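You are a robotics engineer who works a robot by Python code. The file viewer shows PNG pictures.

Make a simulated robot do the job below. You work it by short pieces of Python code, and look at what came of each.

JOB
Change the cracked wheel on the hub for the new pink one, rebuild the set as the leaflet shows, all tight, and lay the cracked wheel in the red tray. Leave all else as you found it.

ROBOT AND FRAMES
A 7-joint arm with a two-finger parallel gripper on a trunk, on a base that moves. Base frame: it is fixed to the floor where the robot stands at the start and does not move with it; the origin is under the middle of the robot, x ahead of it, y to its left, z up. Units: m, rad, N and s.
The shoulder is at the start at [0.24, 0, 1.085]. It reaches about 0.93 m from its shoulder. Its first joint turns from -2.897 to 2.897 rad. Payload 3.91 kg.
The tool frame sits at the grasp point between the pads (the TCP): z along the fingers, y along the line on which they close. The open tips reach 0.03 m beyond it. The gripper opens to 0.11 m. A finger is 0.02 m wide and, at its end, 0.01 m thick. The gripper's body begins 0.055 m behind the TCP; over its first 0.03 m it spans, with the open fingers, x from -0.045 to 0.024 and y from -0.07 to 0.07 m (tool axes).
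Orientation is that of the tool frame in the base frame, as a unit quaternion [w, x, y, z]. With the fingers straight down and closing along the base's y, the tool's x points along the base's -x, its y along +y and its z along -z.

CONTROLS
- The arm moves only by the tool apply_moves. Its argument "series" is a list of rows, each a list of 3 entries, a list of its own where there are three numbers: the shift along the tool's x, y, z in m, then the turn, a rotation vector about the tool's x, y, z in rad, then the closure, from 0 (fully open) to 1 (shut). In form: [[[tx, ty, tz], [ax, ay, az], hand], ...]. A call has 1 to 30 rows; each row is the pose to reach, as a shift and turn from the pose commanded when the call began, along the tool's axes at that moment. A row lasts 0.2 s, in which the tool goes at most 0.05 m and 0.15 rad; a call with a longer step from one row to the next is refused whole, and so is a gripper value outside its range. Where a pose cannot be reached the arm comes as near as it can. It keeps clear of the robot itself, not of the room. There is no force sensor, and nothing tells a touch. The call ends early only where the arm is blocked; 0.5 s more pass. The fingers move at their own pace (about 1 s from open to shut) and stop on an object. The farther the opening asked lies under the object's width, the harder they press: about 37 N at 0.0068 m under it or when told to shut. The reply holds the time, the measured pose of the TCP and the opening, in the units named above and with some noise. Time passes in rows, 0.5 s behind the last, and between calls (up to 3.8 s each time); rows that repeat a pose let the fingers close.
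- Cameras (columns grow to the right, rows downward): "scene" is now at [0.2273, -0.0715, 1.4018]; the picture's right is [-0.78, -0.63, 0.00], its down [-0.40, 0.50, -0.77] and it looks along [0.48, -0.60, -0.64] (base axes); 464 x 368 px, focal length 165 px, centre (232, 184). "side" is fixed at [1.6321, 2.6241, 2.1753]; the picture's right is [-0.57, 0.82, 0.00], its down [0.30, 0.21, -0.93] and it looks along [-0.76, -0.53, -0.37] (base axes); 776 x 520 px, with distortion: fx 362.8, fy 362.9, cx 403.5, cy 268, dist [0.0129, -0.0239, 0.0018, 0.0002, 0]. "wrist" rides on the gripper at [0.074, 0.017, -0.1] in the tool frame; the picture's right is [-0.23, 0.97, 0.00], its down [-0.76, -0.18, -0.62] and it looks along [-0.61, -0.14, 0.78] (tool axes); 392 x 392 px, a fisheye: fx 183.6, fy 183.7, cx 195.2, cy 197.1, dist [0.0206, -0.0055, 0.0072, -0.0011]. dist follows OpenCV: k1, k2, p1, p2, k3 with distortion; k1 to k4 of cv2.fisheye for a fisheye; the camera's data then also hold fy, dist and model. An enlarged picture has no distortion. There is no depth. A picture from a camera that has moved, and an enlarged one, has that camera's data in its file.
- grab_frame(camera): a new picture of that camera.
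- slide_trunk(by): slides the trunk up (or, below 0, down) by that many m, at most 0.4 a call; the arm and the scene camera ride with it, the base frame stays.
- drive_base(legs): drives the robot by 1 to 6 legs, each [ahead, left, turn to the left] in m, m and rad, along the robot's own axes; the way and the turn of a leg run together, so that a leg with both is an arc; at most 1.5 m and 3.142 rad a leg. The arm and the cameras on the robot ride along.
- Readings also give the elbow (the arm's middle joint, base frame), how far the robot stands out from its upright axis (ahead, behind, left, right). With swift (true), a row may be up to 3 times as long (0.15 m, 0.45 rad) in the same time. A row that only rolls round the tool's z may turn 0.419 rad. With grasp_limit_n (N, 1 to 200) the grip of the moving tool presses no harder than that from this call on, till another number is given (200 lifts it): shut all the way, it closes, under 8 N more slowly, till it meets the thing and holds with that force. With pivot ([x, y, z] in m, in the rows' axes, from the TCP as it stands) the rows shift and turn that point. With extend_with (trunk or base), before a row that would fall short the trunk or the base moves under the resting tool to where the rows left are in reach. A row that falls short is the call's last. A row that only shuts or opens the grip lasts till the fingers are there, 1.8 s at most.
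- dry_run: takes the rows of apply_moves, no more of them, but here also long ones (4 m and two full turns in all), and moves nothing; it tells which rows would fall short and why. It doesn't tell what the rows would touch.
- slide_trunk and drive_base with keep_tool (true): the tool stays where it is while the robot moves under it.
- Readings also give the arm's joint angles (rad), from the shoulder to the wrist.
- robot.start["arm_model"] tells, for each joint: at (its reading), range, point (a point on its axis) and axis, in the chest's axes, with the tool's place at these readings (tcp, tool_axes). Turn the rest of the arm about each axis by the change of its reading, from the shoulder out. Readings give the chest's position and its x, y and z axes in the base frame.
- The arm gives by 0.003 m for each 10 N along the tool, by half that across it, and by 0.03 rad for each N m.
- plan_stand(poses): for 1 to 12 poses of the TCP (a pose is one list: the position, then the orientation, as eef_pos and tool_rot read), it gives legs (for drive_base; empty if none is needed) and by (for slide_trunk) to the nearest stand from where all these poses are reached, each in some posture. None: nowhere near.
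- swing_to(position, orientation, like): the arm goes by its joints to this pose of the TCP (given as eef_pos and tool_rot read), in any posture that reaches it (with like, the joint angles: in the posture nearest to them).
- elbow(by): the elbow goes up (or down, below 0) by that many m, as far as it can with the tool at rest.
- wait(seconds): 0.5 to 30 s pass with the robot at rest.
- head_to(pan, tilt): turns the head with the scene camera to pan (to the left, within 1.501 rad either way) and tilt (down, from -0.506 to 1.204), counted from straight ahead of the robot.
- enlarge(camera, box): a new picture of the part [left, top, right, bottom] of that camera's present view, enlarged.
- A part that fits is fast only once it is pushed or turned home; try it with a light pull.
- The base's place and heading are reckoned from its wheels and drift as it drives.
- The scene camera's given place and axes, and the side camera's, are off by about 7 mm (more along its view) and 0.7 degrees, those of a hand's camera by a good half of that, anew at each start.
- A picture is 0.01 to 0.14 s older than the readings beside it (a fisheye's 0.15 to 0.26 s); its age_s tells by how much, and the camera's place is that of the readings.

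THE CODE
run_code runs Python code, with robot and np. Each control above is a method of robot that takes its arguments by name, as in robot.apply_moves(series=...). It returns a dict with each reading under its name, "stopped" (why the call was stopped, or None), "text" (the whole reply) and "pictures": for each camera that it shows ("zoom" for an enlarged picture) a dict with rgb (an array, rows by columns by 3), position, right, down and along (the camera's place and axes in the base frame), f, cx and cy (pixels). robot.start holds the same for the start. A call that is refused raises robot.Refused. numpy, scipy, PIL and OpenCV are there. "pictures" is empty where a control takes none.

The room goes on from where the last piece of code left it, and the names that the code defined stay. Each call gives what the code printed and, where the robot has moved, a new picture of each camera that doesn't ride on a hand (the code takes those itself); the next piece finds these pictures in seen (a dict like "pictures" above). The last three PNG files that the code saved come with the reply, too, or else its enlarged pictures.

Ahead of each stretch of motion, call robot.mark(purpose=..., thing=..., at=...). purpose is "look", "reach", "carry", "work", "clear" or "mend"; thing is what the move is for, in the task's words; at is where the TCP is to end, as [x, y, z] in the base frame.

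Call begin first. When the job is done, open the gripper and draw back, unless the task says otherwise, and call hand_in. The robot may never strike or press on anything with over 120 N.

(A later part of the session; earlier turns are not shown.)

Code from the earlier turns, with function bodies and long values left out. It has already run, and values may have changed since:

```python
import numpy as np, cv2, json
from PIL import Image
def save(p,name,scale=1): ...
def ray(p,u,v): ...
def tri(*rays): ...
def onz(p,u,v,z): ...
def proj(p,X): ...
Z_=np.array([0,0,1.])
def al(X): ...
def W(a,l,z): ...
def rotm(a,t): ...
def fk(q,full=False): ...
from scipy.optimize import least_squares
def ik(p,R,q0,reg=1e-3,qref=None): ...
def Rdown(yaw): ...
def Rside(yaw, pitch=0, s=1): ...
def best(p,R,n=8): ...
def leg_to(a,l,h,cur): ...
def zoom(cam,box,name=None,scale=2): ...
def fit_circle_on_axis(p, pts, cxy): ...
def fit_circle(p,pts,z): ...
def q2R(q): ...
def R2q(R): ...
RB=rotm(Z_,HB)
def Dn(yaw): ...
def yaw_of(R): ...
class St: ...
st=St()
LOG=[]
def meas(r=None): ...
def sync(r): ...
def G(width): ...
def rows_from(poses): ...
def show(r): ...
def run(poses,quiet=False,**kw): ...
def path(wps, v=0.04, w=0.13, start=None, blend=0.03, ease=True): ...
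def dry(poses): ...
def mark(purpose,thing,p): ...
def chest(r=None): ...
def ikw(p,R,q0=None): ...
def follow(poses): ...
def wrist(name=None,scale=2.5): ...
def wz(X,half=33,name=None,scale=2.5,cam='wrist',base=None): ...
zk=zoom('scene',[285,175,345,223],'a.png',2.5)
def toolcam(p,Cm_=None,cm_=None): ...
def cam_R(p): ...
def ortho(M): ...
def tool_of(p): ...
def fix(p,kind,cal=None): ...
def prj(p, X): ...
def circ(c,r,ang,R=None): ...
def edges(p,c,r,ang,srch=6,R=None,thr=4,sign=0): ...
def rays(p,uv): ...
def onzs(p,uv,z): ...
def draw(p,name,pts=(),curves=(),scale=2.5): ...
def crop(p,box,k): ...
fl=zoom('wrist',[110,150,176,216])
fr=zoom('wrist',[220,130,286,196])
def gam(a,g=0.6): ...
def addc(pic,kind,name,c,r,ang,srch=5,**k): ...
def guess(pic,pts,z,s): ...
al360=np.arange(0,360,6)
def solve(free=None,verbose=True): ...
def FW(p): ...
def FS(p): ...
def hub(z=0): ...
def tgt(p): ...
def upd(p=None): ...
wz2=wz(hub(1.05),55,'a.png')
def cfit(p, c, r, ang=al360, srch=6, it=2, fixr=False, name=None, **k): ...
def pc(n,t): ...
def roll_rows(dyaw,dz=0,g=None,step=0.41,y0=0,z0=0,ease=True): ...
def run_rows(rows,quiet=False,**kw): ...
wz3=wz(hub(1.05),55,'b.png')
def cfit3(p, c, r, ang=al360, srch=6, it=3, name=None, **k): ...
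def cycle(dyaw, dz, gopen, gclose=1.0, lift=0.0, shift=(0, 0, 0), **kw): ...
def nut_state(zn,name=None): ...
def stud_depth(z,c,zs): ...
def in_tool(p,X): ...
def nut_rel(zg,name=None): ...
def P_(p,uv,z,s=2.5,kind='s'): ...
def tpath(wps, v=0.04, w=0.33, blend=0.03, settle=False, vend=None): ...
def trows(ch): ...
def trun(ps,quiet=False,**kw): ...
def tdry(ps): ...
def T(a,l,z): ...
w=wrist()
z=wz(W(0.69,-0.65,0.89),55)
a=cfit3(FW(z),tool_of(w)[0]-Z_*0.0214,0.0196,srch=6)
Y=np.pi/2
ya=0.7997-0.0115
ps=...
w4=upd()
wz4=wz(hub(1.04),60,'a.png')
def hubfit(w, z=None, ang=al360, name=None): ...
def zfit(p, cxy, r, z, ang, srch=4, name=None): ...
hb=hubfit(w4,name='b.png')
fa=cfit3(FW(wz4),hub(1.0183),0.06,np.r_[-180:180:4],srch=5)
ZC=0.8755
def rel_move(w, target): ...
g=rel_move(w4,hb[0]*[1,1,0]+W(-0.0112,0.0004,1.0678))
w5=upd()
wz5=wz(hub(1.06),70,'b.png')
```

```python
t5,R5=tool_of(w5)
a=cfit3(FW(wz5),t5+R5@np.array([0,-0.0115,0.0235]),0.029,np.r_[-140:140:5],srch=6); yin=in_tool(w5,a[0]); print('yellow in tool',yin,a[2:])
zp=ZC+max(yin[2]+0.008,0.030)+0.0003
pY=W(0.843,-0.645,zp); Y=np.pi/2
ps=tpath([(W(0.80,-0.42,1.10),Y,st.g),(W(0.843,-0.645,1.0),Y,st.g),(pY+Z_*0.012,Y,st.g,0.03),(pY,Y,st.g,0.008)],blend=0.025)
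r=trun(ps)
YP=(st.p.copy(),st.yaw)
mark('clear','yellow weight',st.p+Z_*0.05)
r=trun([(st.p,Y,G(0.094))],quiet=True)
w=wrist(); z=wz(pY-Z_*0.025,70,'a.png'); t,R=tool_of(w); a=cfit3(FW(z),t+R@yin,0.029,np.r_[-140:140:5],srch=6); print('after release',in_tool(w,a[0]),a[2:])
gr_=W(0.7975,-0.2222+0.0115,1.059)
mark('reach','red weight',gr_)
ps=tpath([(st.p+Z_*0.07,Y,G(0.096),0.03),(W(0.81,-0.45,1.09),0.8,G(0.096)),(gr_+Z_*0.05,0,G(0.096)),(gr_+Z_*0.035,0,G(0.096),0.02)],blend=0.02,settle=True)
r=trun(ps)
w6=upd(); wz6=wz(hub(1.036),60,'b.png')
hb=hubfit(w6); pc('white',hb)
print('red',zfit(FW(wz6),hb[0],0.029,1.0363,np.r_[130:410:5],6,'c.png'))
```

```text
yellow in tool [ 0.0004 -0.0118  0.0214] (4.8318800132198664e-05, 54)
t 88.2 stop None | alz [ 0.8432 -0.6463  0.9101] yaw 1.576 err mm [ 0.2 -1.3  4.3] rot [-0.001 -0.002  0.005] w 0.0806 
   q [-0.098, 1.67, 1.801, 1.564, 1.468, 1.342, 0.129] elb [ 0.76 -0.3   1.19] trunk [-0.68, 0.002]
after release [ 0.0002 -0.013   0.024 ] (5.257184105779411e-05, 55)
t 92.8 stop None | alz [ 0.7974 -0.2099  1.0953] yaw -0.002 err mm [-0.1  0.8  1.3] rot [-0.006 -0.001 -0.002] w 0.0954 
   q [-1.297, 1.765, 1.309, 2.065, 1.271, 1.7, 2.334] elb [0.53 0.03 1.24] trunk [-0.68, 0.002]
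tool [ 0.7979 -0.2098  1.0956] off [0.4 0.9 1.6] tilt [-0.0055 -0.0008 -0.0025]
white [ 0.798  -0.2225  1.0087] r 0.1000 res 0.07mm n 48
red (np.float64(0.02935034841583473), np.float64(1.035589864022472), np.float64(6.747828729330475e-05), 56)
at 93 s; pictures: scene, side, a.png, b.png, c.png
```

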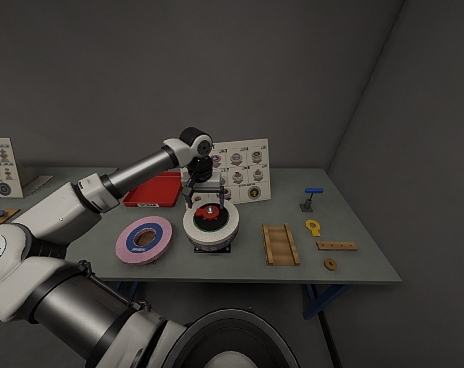

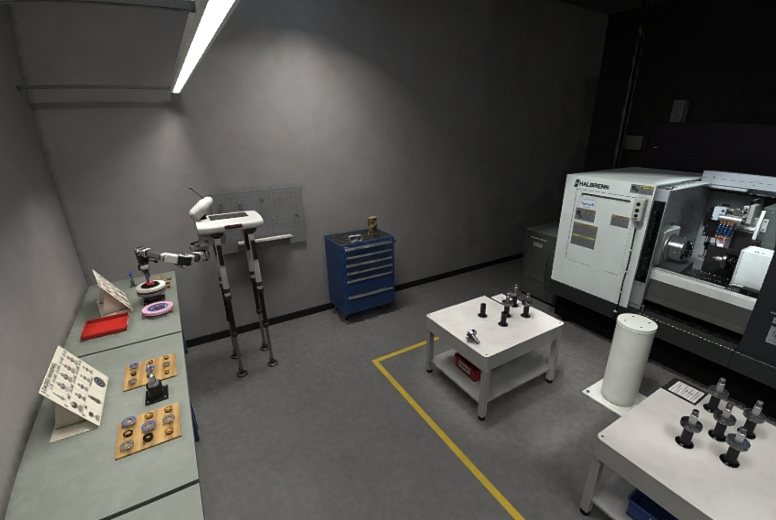

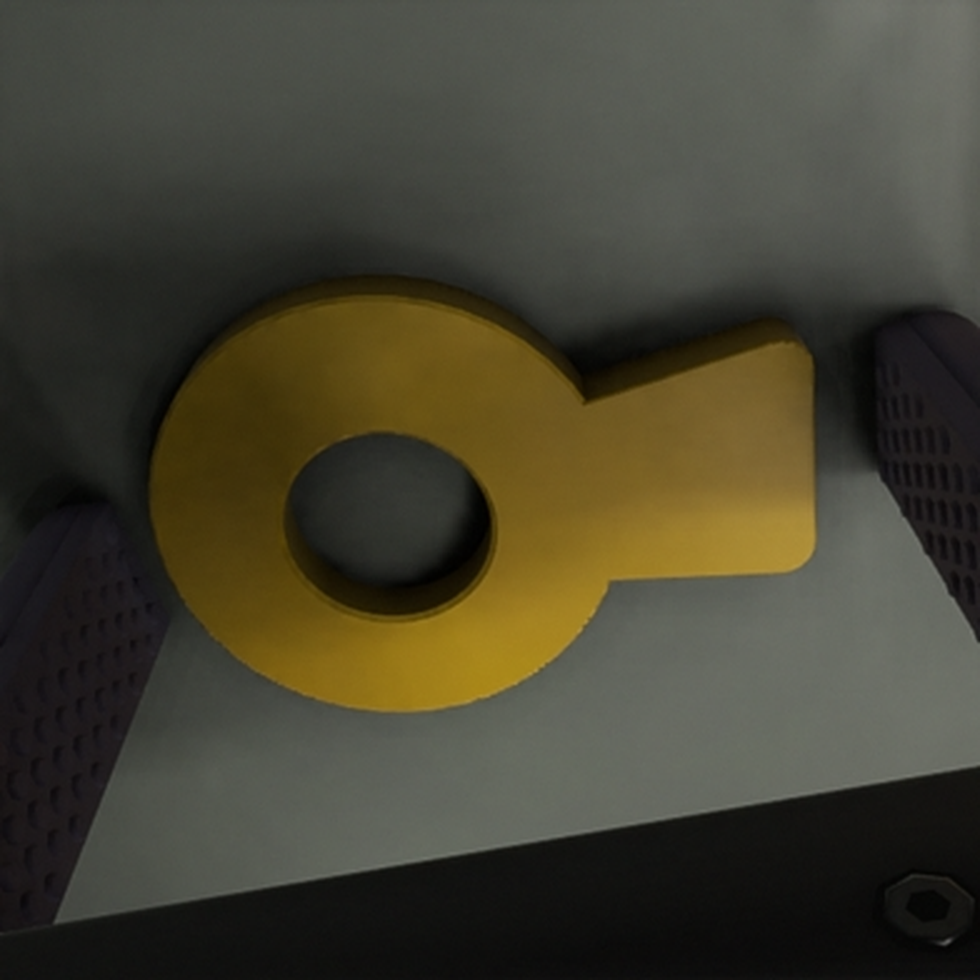

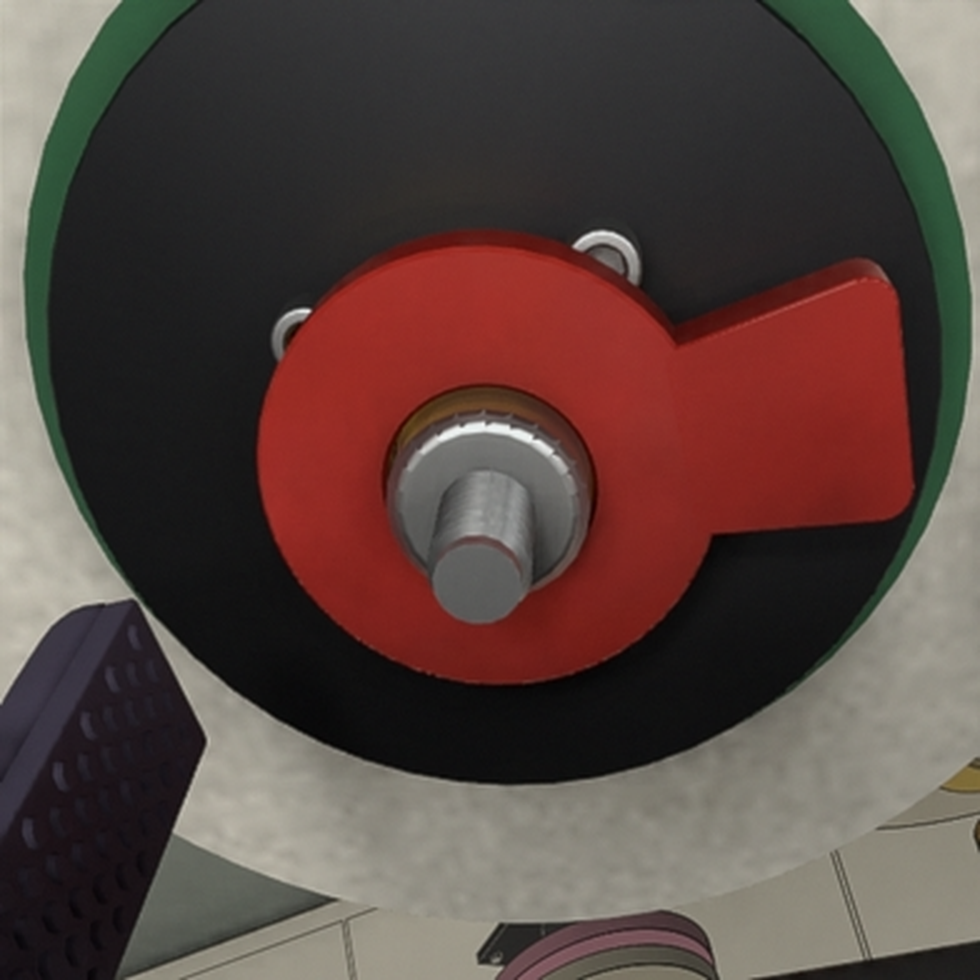

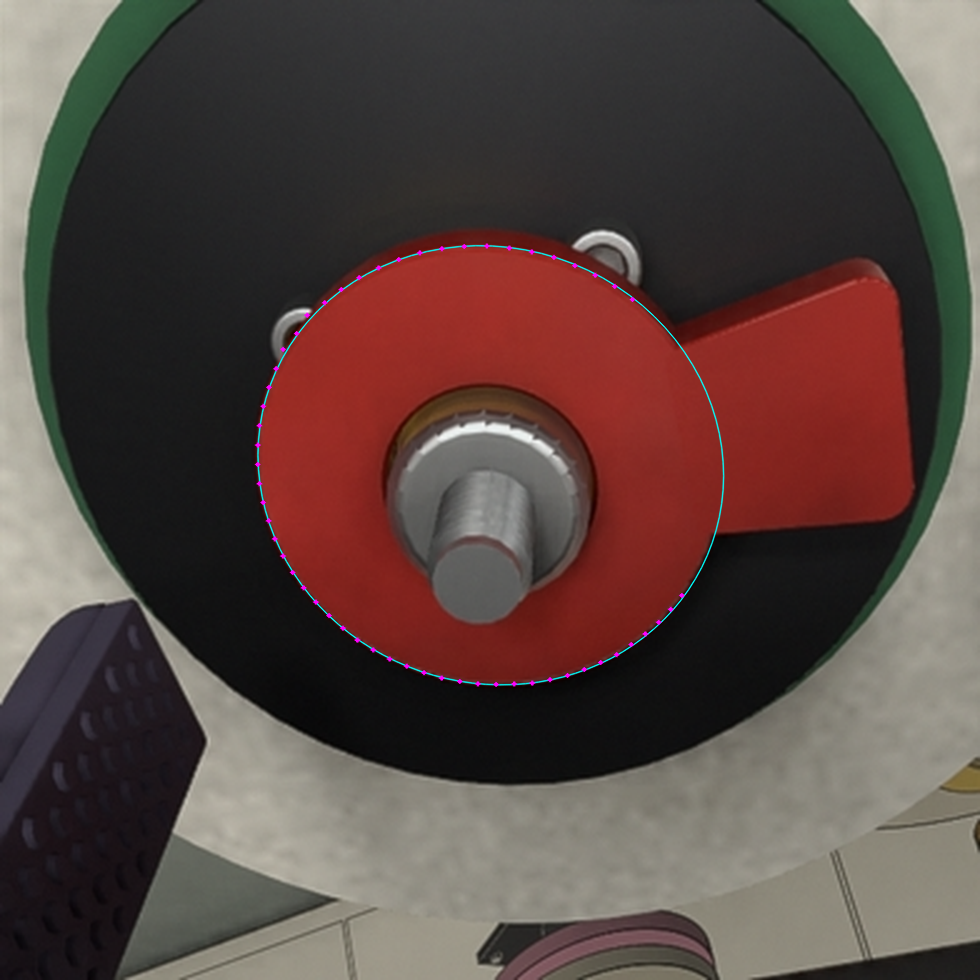

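```python
def TC(p): # picture with its camera in (corrected) tool axes
    d=toolcam(p); return fix(d,'w')
fl2=zoom('wrist',[95,150,161,216]); fr2=zoom('wrist',[235,120,301,186])
Image.fromarray(gam(np.hstack([fl2['rgb'],fr2['rgb']]))).resize((1568,784),Image.LANCZOS).save('a.png')
for n,p,uvs,s,wd in [('fl',fl,[(497,193),(592,410)],2,0.0662),('fr',fr,[(176,231)],2,0.0662),('wz4',wz4,[(120,623),(190,763)],2.5,0.1004),('wz6',wz6,[(137,600),(207,740)],2.5,0.0954),('wz2',wz2,[(141,449),(213,620),(762,311)],2.5,0.056),('wz3',wz3,[(221,427),(653,330)],2.5,0.039)]:
    print(n,wd/2,onzs(TC(p),np.array(uvs)/s,0.03).round(4).tolist())
print(TC(fl)['position'])
for l in LOG[-5:]: print(al(l[0]),al(np.array(l[2]['eef_pos'])-l[0]))
```

```text
fl 0.0331 [[0.0095, -0.0337, 0.03], [-0.0097, -0.0337, 0.03]]
fr 0.0331 [[0.0098, 0.0335, 0.03]]
wz4 0.0502 [[0.0093, -0.0504, 0.03], [-0.0098, -0.0507, 0.03]]
wz6 0.0477 [[0.0093, -0.048, 0.03], [-0.0097, -0.0482, 0.03]]
wz2 0.028 [[0.0096, -0.029, 0.03], [-0.0101, -0.0288, 0.03], [0.0095, 0.0289, 0.03]]
wz3 0.0195 [[0.0094, -0.0199, 0.03], [0.0094, 0.0204, 0.03]]
[ 0.0657  0.0151 -0.0956]
[ 0.7854 -0.2216  1.0664] [ 0.0009 -0.0012 -0.001 ]
[ 0.7854 -0.2216  1.1064] [ 0.0009 -0.0008  0.0013]
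[ 0.843  -0.645   0.9058] [ 0.0002 -0.0013  0.0043]
[ 0.843  -0.645   0.9058] [-0.     0.     0.004]
[ 0.7975 -0.2107  1.094 ] [-0.0001  0.0008  0.0013]
at 93 s; pictures: a.png
```

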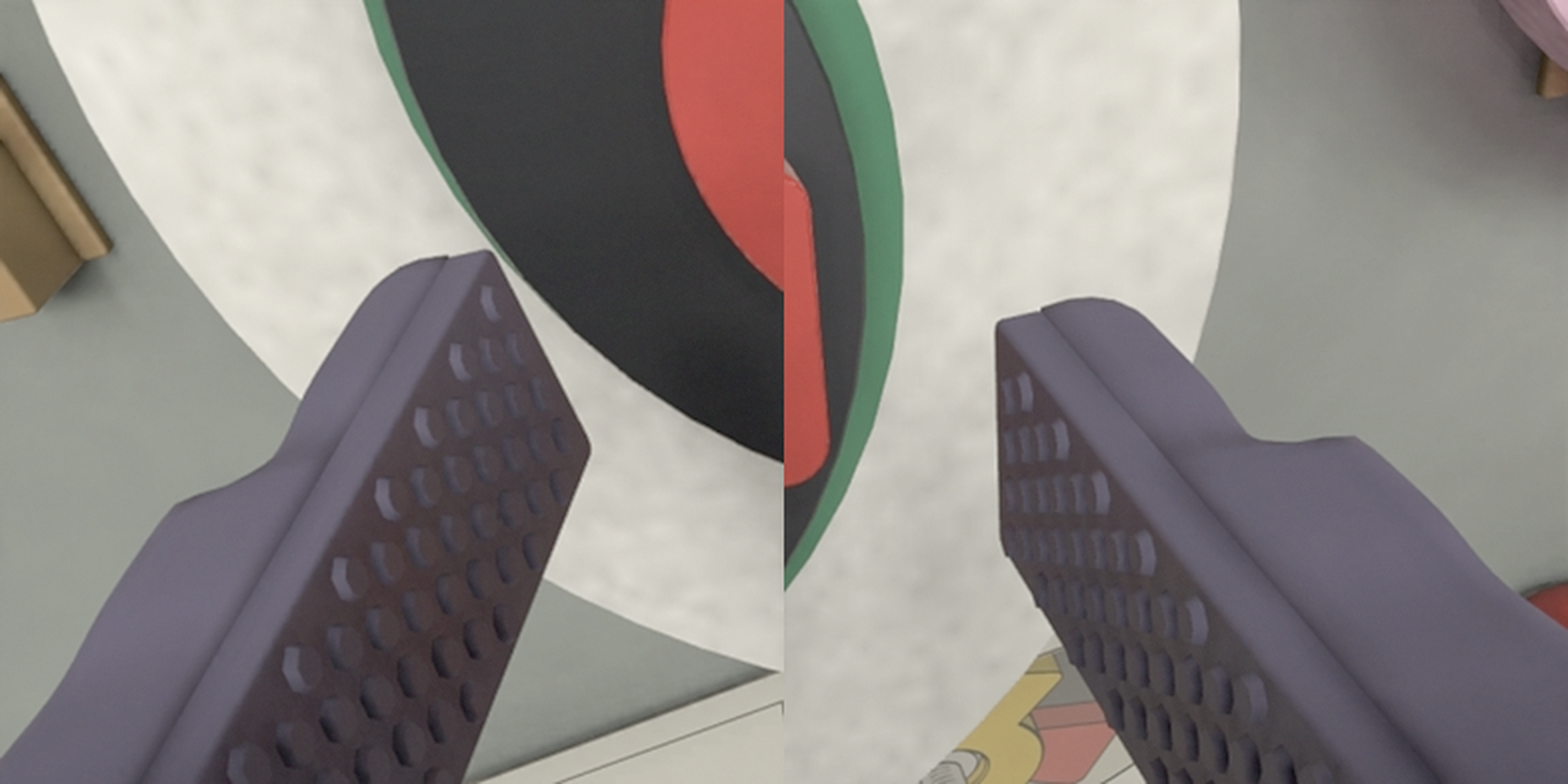

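```python
TIP=0.032; ZC=0.8765
g=rel_move(w6,hb[0]*[1,1,0]+W(0.0,0.0113,1.0617))
r=trun(tpath([(g,0.0,G(0.096),0.015)])+[(g,0.0,G(0.06))])
RG=(st.p.copy(),st.yaw)
w=wrist(); z=wz(hub(1.036),70,'a.png'); t,R=tool_of(w); a=cfit3(FW(z),t+R@np.array([0,-0.0115,0.0255]),0.0293,np.r_[130:410:5],srch=6); rin=in_tool(w,a[0]); print('red in tool',rin,a[2:])
assert 0.078<r['gripper_width']<0.083 and 0.022<rin[2]<0.029
pR=W(0.85,-0.752,ZC+rin[2]+0.008)
mark('carry','red weight',pR)
ps=tpath([(g+Z_*0.02,0,st.g,0.01),(g+Z_*0.055,0,st.g,0.025),(W(0.80,-0.45,1.105),0,st.g),(W(0.84,-0.73,1.04),0,st.g),(pR+Z_*0.07,0,st.g),(pR+Z_*0.012,0,st.g,0.03),(pR,0,st.g,0.008)],blend=0.018)
tdry(ps)
r=trun(ps); wz(pR-Z_*0.025,70,'b.png')
```

```text
t 94.6 stop None | alz [ 0.799  -0.2113  1.0604] yaw -0.002 err mm [1.5 0.9 0.3] rot [-0.006  0.001 -0.002] w 0.08 
   q [-1.297, 1.724, 1.375, 2.1, 1.335, 1.658, 2.318] elb [0.53 0.03 1.23] trunk [-0.68, 0.002]
red in tool [-0.0007 -0.0118  0.0244] (4.864802908422644e-05, 55)
every row is in reach
t 99.7 stop None | alz [ 0.8495 -0.7513  0.9114] yaw -0.002 err mm [-0.5  0.7  2.5] rot [ 0.001 -0.004 -0.002] w 0.0799 
   q [0.204, 1.621, 1.782, 1.197, 1.449, 1.393, 1.761] elb [ 0.74 -0.41  1.17] trunk [-0.68, 0.002]
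at 100 s; pictures: scene, side, a.png, b.png
```

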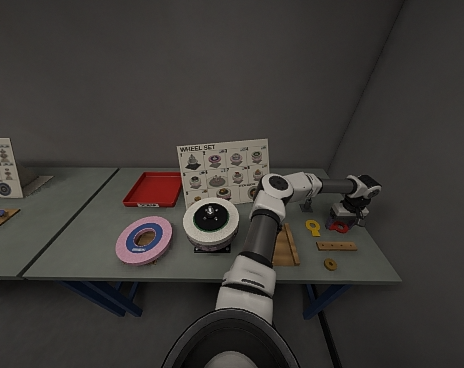

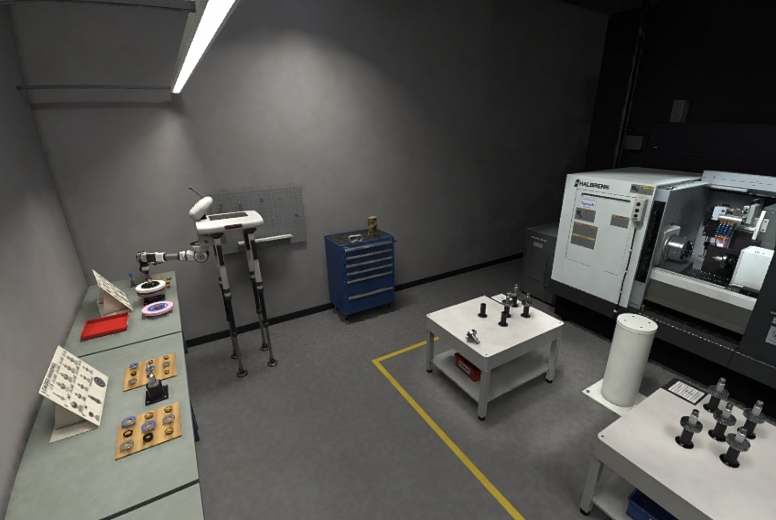

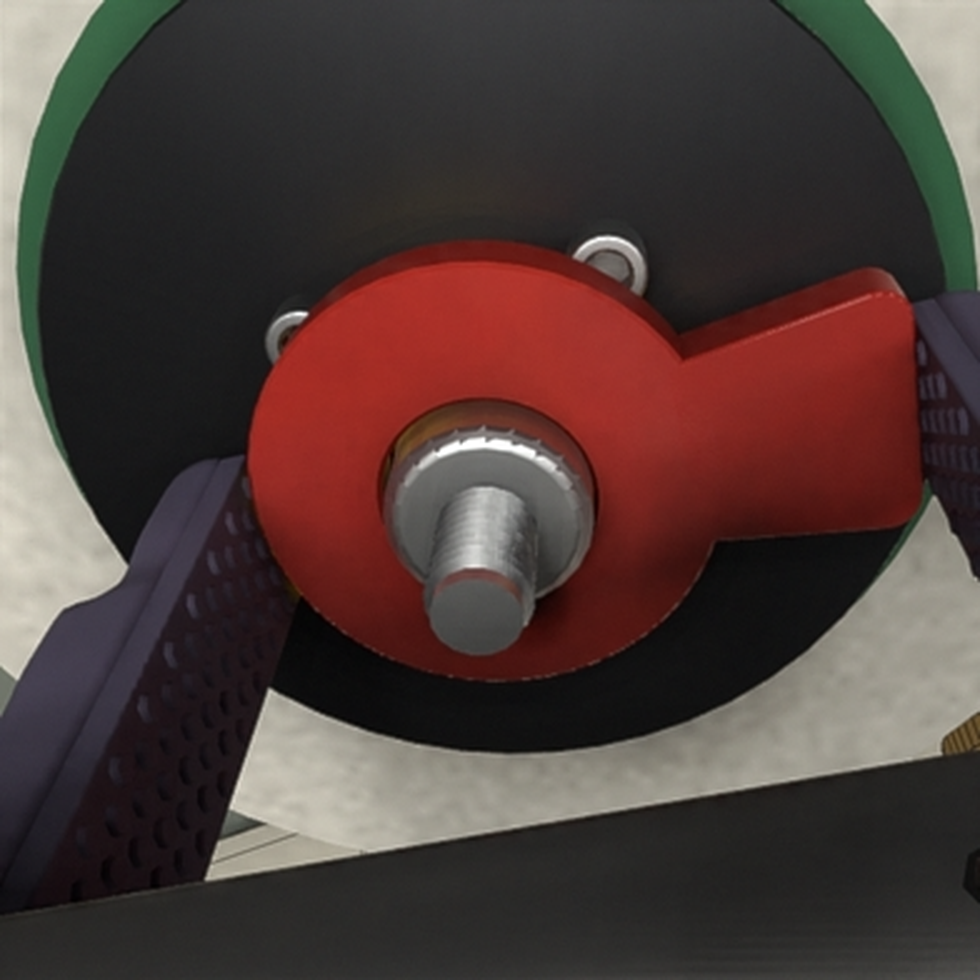

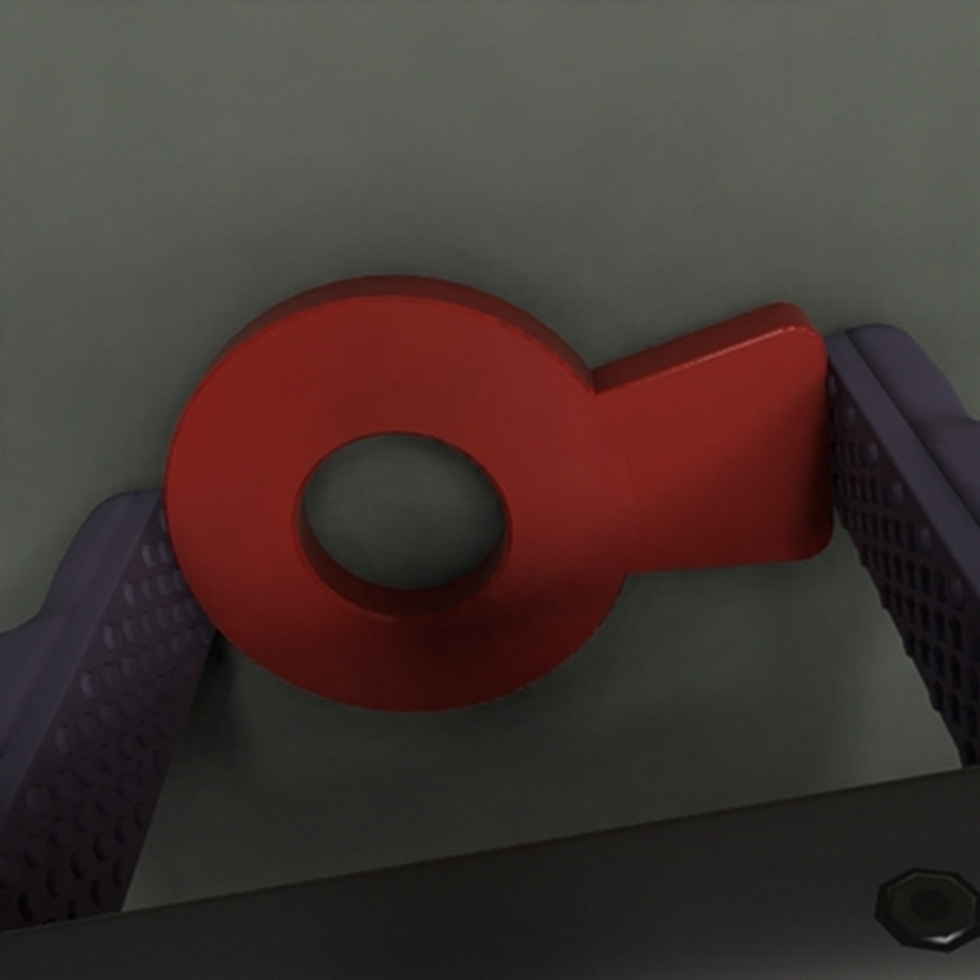

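```python
RP=(st.p.copy(),st.yaw)
mark('clear','red weight',st.p+Z_*0.05)
r=trun([(st.p,0,G(0.094))],quiet=True)
w=wrist(); z=wz(pR-Z_*0.025,70); t,R=tool_of(w); a=cfit3(FW(z),t+R@rin,0.0293,np.r_[130:410:5],srch=6); print('after release',in_tool(w,a[0]),a[2:],al(t))
zs1=wz(hub(1.03),14,'a.png',cam='scene',scale=3)
zk2=wz(W(0.957,-0.655,0.95),12,'b.png',cam='side',scale=1.5)
save(w,'c.png',2.5)
```

```text
after release [-0.001  -0.0119  0.0257] (6.299785236836032e-05, 56) [ 0.8514 -0.7512  0.9105]
at 101 s; pictures: scene, side, a.png, b.png, c.png
```

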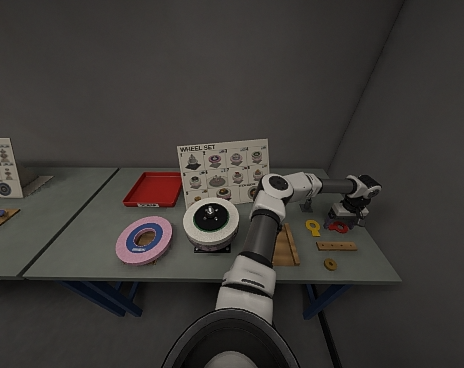

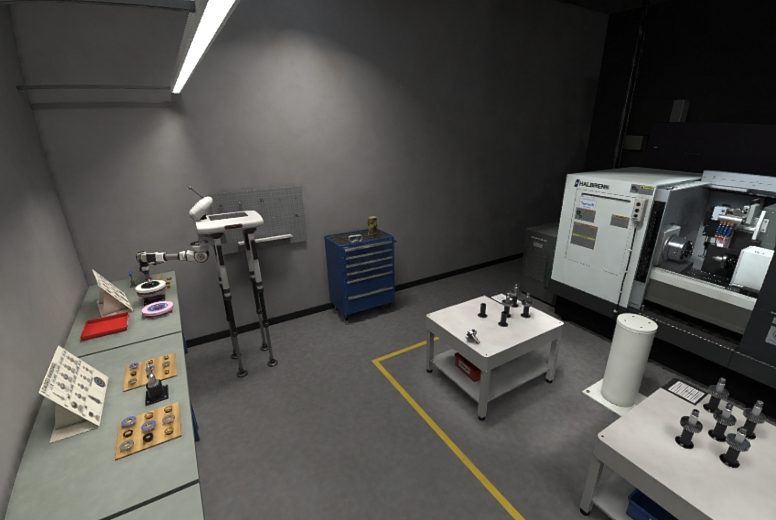

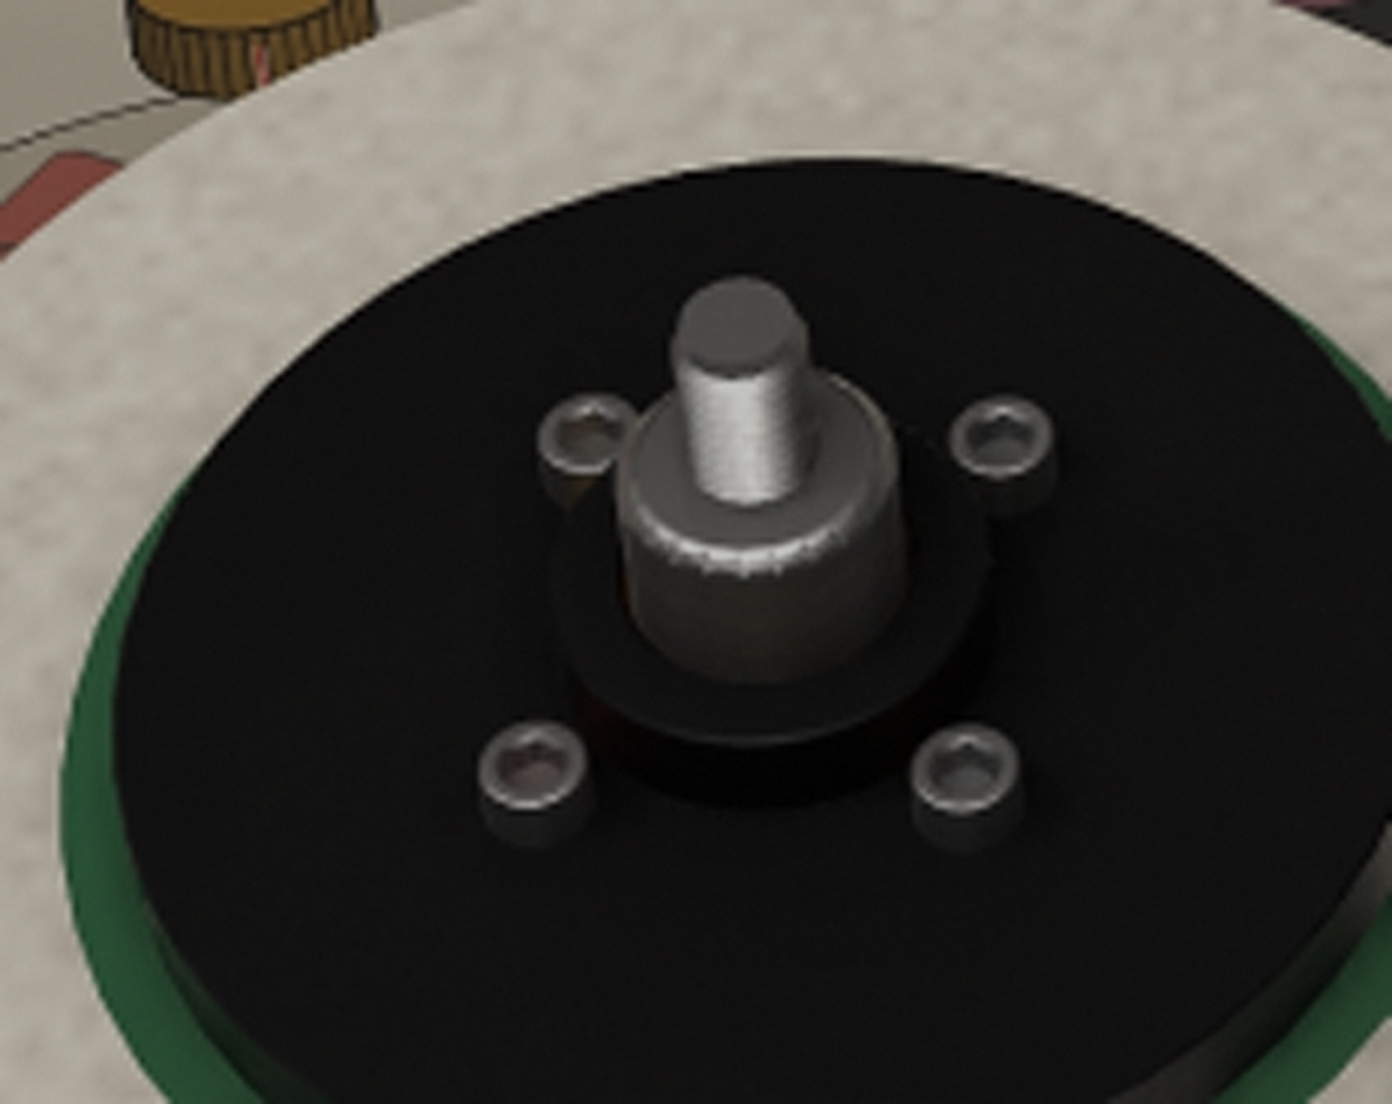

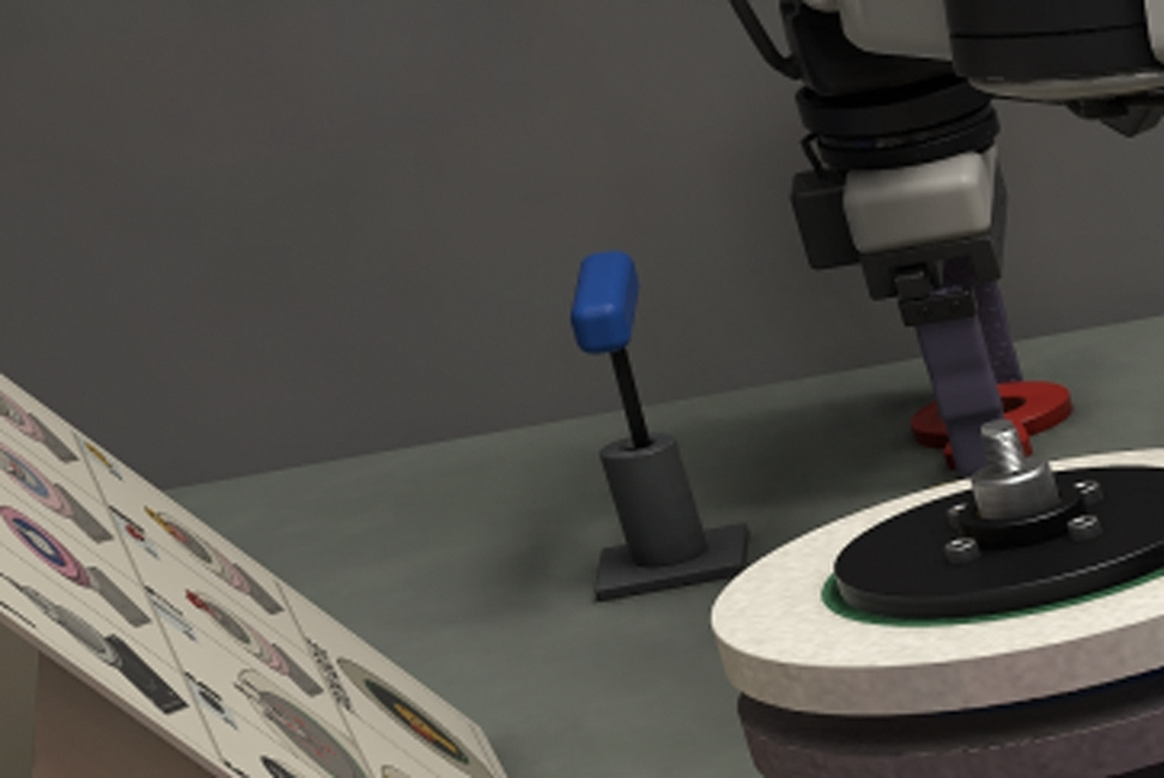

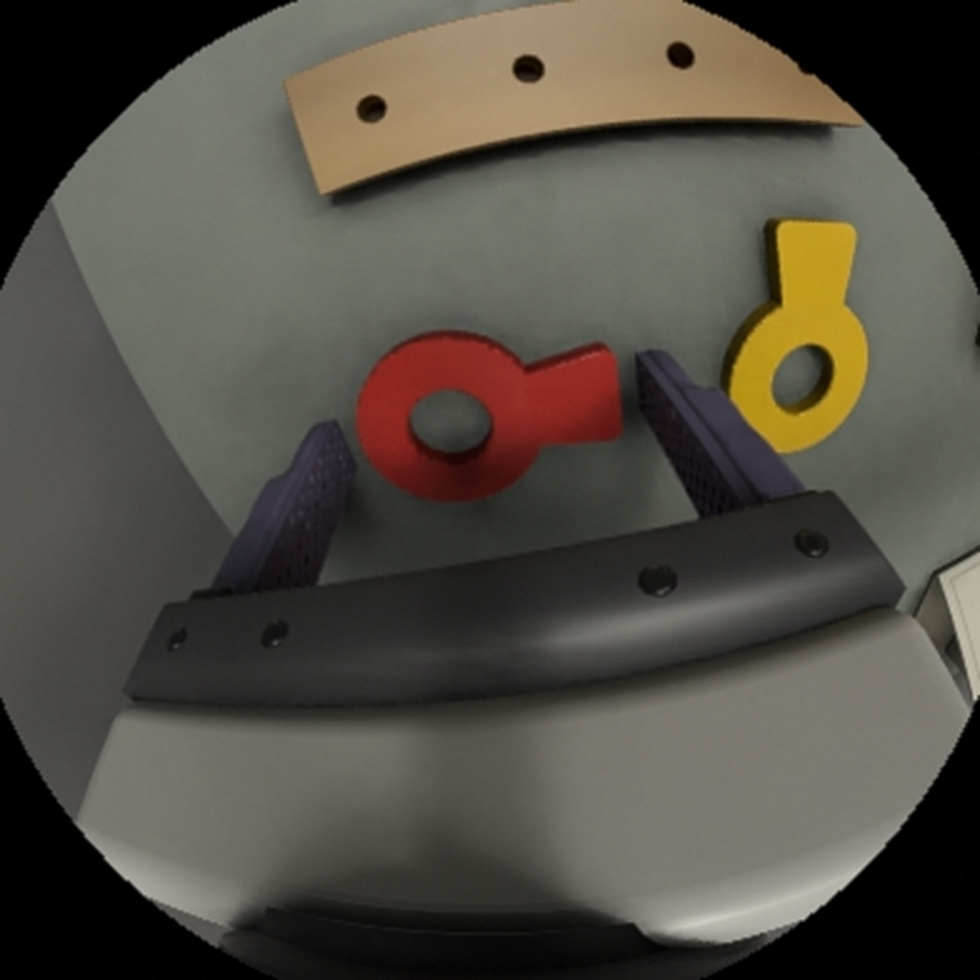

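```python
def blue_contour(p):
    im=p['rgb'].astype(float); m=(im[...,2]-0.5*(im[...,0]+im[...,1])); 
    up=cv2.resize(m,None,fx=4,fy=4,interpolation=cv2.INTER_CUBIC); thr=0.4*np.median(m[m>15])
    cs,_=cv2.findContours((up>thr).astype(np.uint8),cv2.RETR_EXTERNAL,cv2.CHAIN_APPROX_NONE)
    c=max(cs,key=cv2.contourArea)[:,0].astype(float); return (c+0.5)/4
def box_support(p,c,R,h,r,dirs):
    S=np.array([[a,b,d] for a in(-1,1) for b in(-1,1) for d in(-1,1)])*(np.array(h)-r)
    X=c+S@R.T; uv=proj(p,X); out=[]
    o,_=rays(p,uv[0]); v=X-o; v/=np.linalg.norm(v,axis=1)[:,None]
    best=np.full(len(dirs),-1e9)
    for x,vv in zip(X,v):
        e1=np.cross(vv,[0.3,0.2,1]);e1/=np.linalg.norm(e1);e2=np.cross(vv,e1); t=np.linspace(0,2*np.pi,48,endpoint=False)
        q=proj(p,x+r*(np.cos(t)[:,None]*e1+np.sin(t)[:,None]*e2)); best=np.maximum(best,(q@dirs.T).max(0))
    return best
th=np.linspace(0,2*np.pi,48,endpoint=False); dirs=np.c_[np.cos(th),np.sin(th)]
ck=blue_contour(zk); ck2=blue_contour(zk2)
def f(v):
    R=RB@rotm(Z_,v[7]); c=W(*v[:3])
    e1=box_support(FS(zk),c,R,v[3:6],v[6],dirs)-(ck@dirs.T).max(0)
    e2=box_support(zk2,c,R,v[3:6],v[6],dirs)-((ck2+v[8:10])@dirs.T).max(0)
    return np.r_[e1,e2*0.7,(v[0]-0.9577)*2000]
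s=least_squares(f,[0.957,-0.655,0.995,0.009,0.04,0.009,0.004,0,0,0],x_scale=[1e-3]*7+[.01,1,1]); print(s.x,np.abs(s.fun).mean())
draw(FS(zk),'a.png',[ck[::20]],[np.array([W(0.9577,-0.6554,z) for z in(0.88,1.0)])])
print('shaft px',[P_(zk,uv,z) for uv,z in [((468,478),0.938),((495,478),0.938),((521,358),0.975),((549,358),0.975)]])
for n,uv in dict(FL=(533,766),FR=(966,768),BR=(1003,437),BL=(591,433)).items(): print(n,P_(zs1,uv,1.0243,3)-al(hub()))
print('stud',P_(zs1,(740,327),1.061,3)-al(hub()))
```

```text
[  0.9576  -0.6575   0.9928   0.0083   0.0379   0.0099   0.0045   0.0043
 -35.5182  -7.1068] 0.18062813229925218
shaft px [array([ 0.9556, -0.652 ,  0.938 ]), array([ 0.9556, -0.6585,  0.938 ]), array([ 0.9585, -0.6544,  0.975 ]), array([ 0.9585, -0.661 ,  0.975 ])]
FL [-0.0188  0.0193  1.0243]
FR [-0.019  -0.019   1.0243]
BR [ 0.0193 -0.0194  1.0243]
BL [0.0197 0.0189 1.0243]
stud [-0.0001 -0.0003  1.061 ]
at 101 s; pictures: a.png
```

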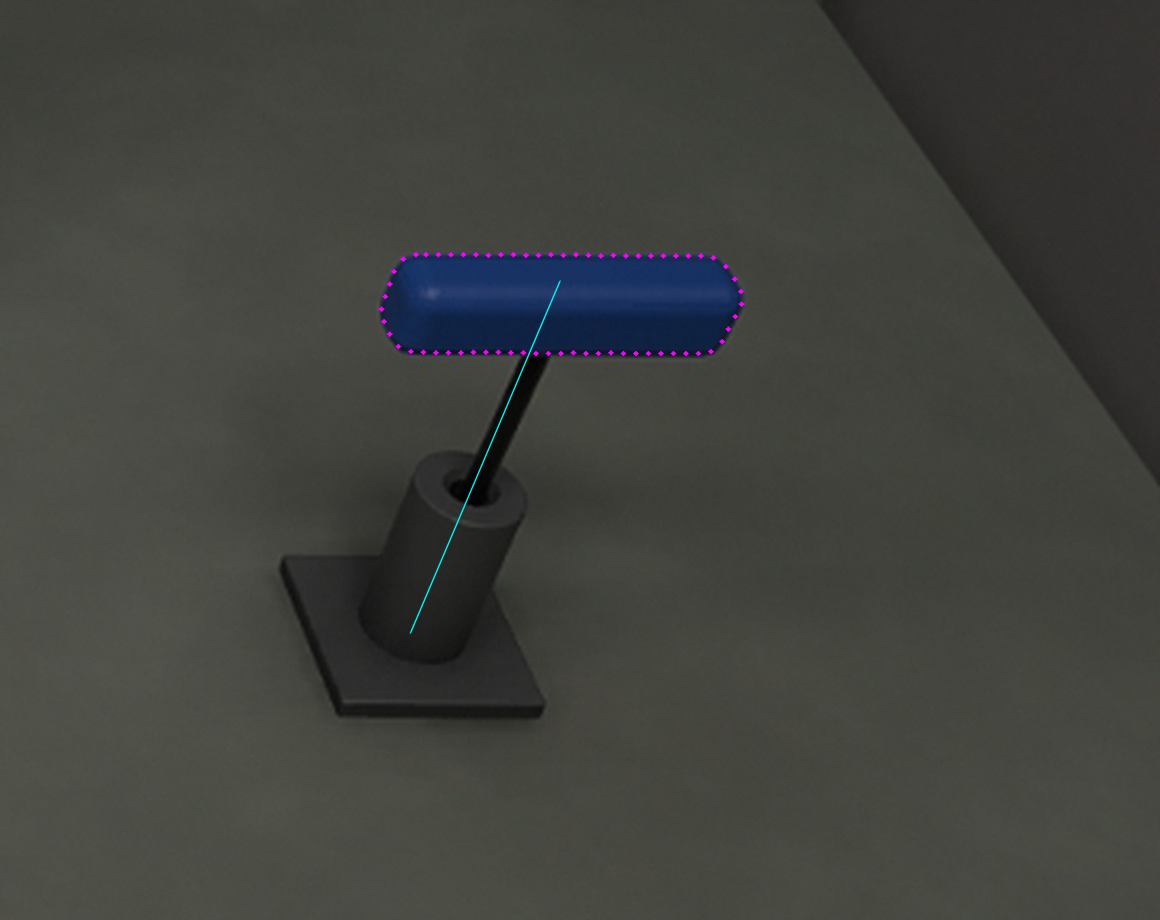

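```python
KEY=W(0.9577,-0.6575,0.993); Y=np.pi/2
mark('reach','hex key',KEY-Z_*0.022)
ps=tpath([(st.p+Z_*0.09,0,G(0.09),0.035),(W(0.89,-0.715,1.06),0.7,G(0.07)),(tgt(KEY+Z_*0.062),Y,G(0.05))],blend=0.02,settle=True)
tdry(ps); r=trun(ps)
w7=upd(); wz7=wz(KEY-Z_*0.03,55,'a.png'); zk3=wz(W(0.957,-0.655,0.96),24,'b.png',cam='scene'); zk4=wz(W(0.957,-0.655,0.97),14,'c.png',cam='side',scale=1.5)
```

```text
every row is in reach
t 104.6 stop None | alz [ 0.9564 -0.6578  1.0553] yaw 1.573 err mm [-0.9  0.6  1.9] rot [-0.004 -0.002  0.002] w 0.0499 
   q [0.073, 1.845, 1.772, 1.005, 1.232, 1.55, 0.524] elb [ 0.74 -0.37  1.26] trunk [-0.68, 0.002]
tool [ 0.956  -0.6586  1.0549] off [-1.3 -0.2  1.5] tilt [-0.0023 -0.0008  0.0016]
at 105 s; pictures: scene, side, a.png, b.png, c.png
```

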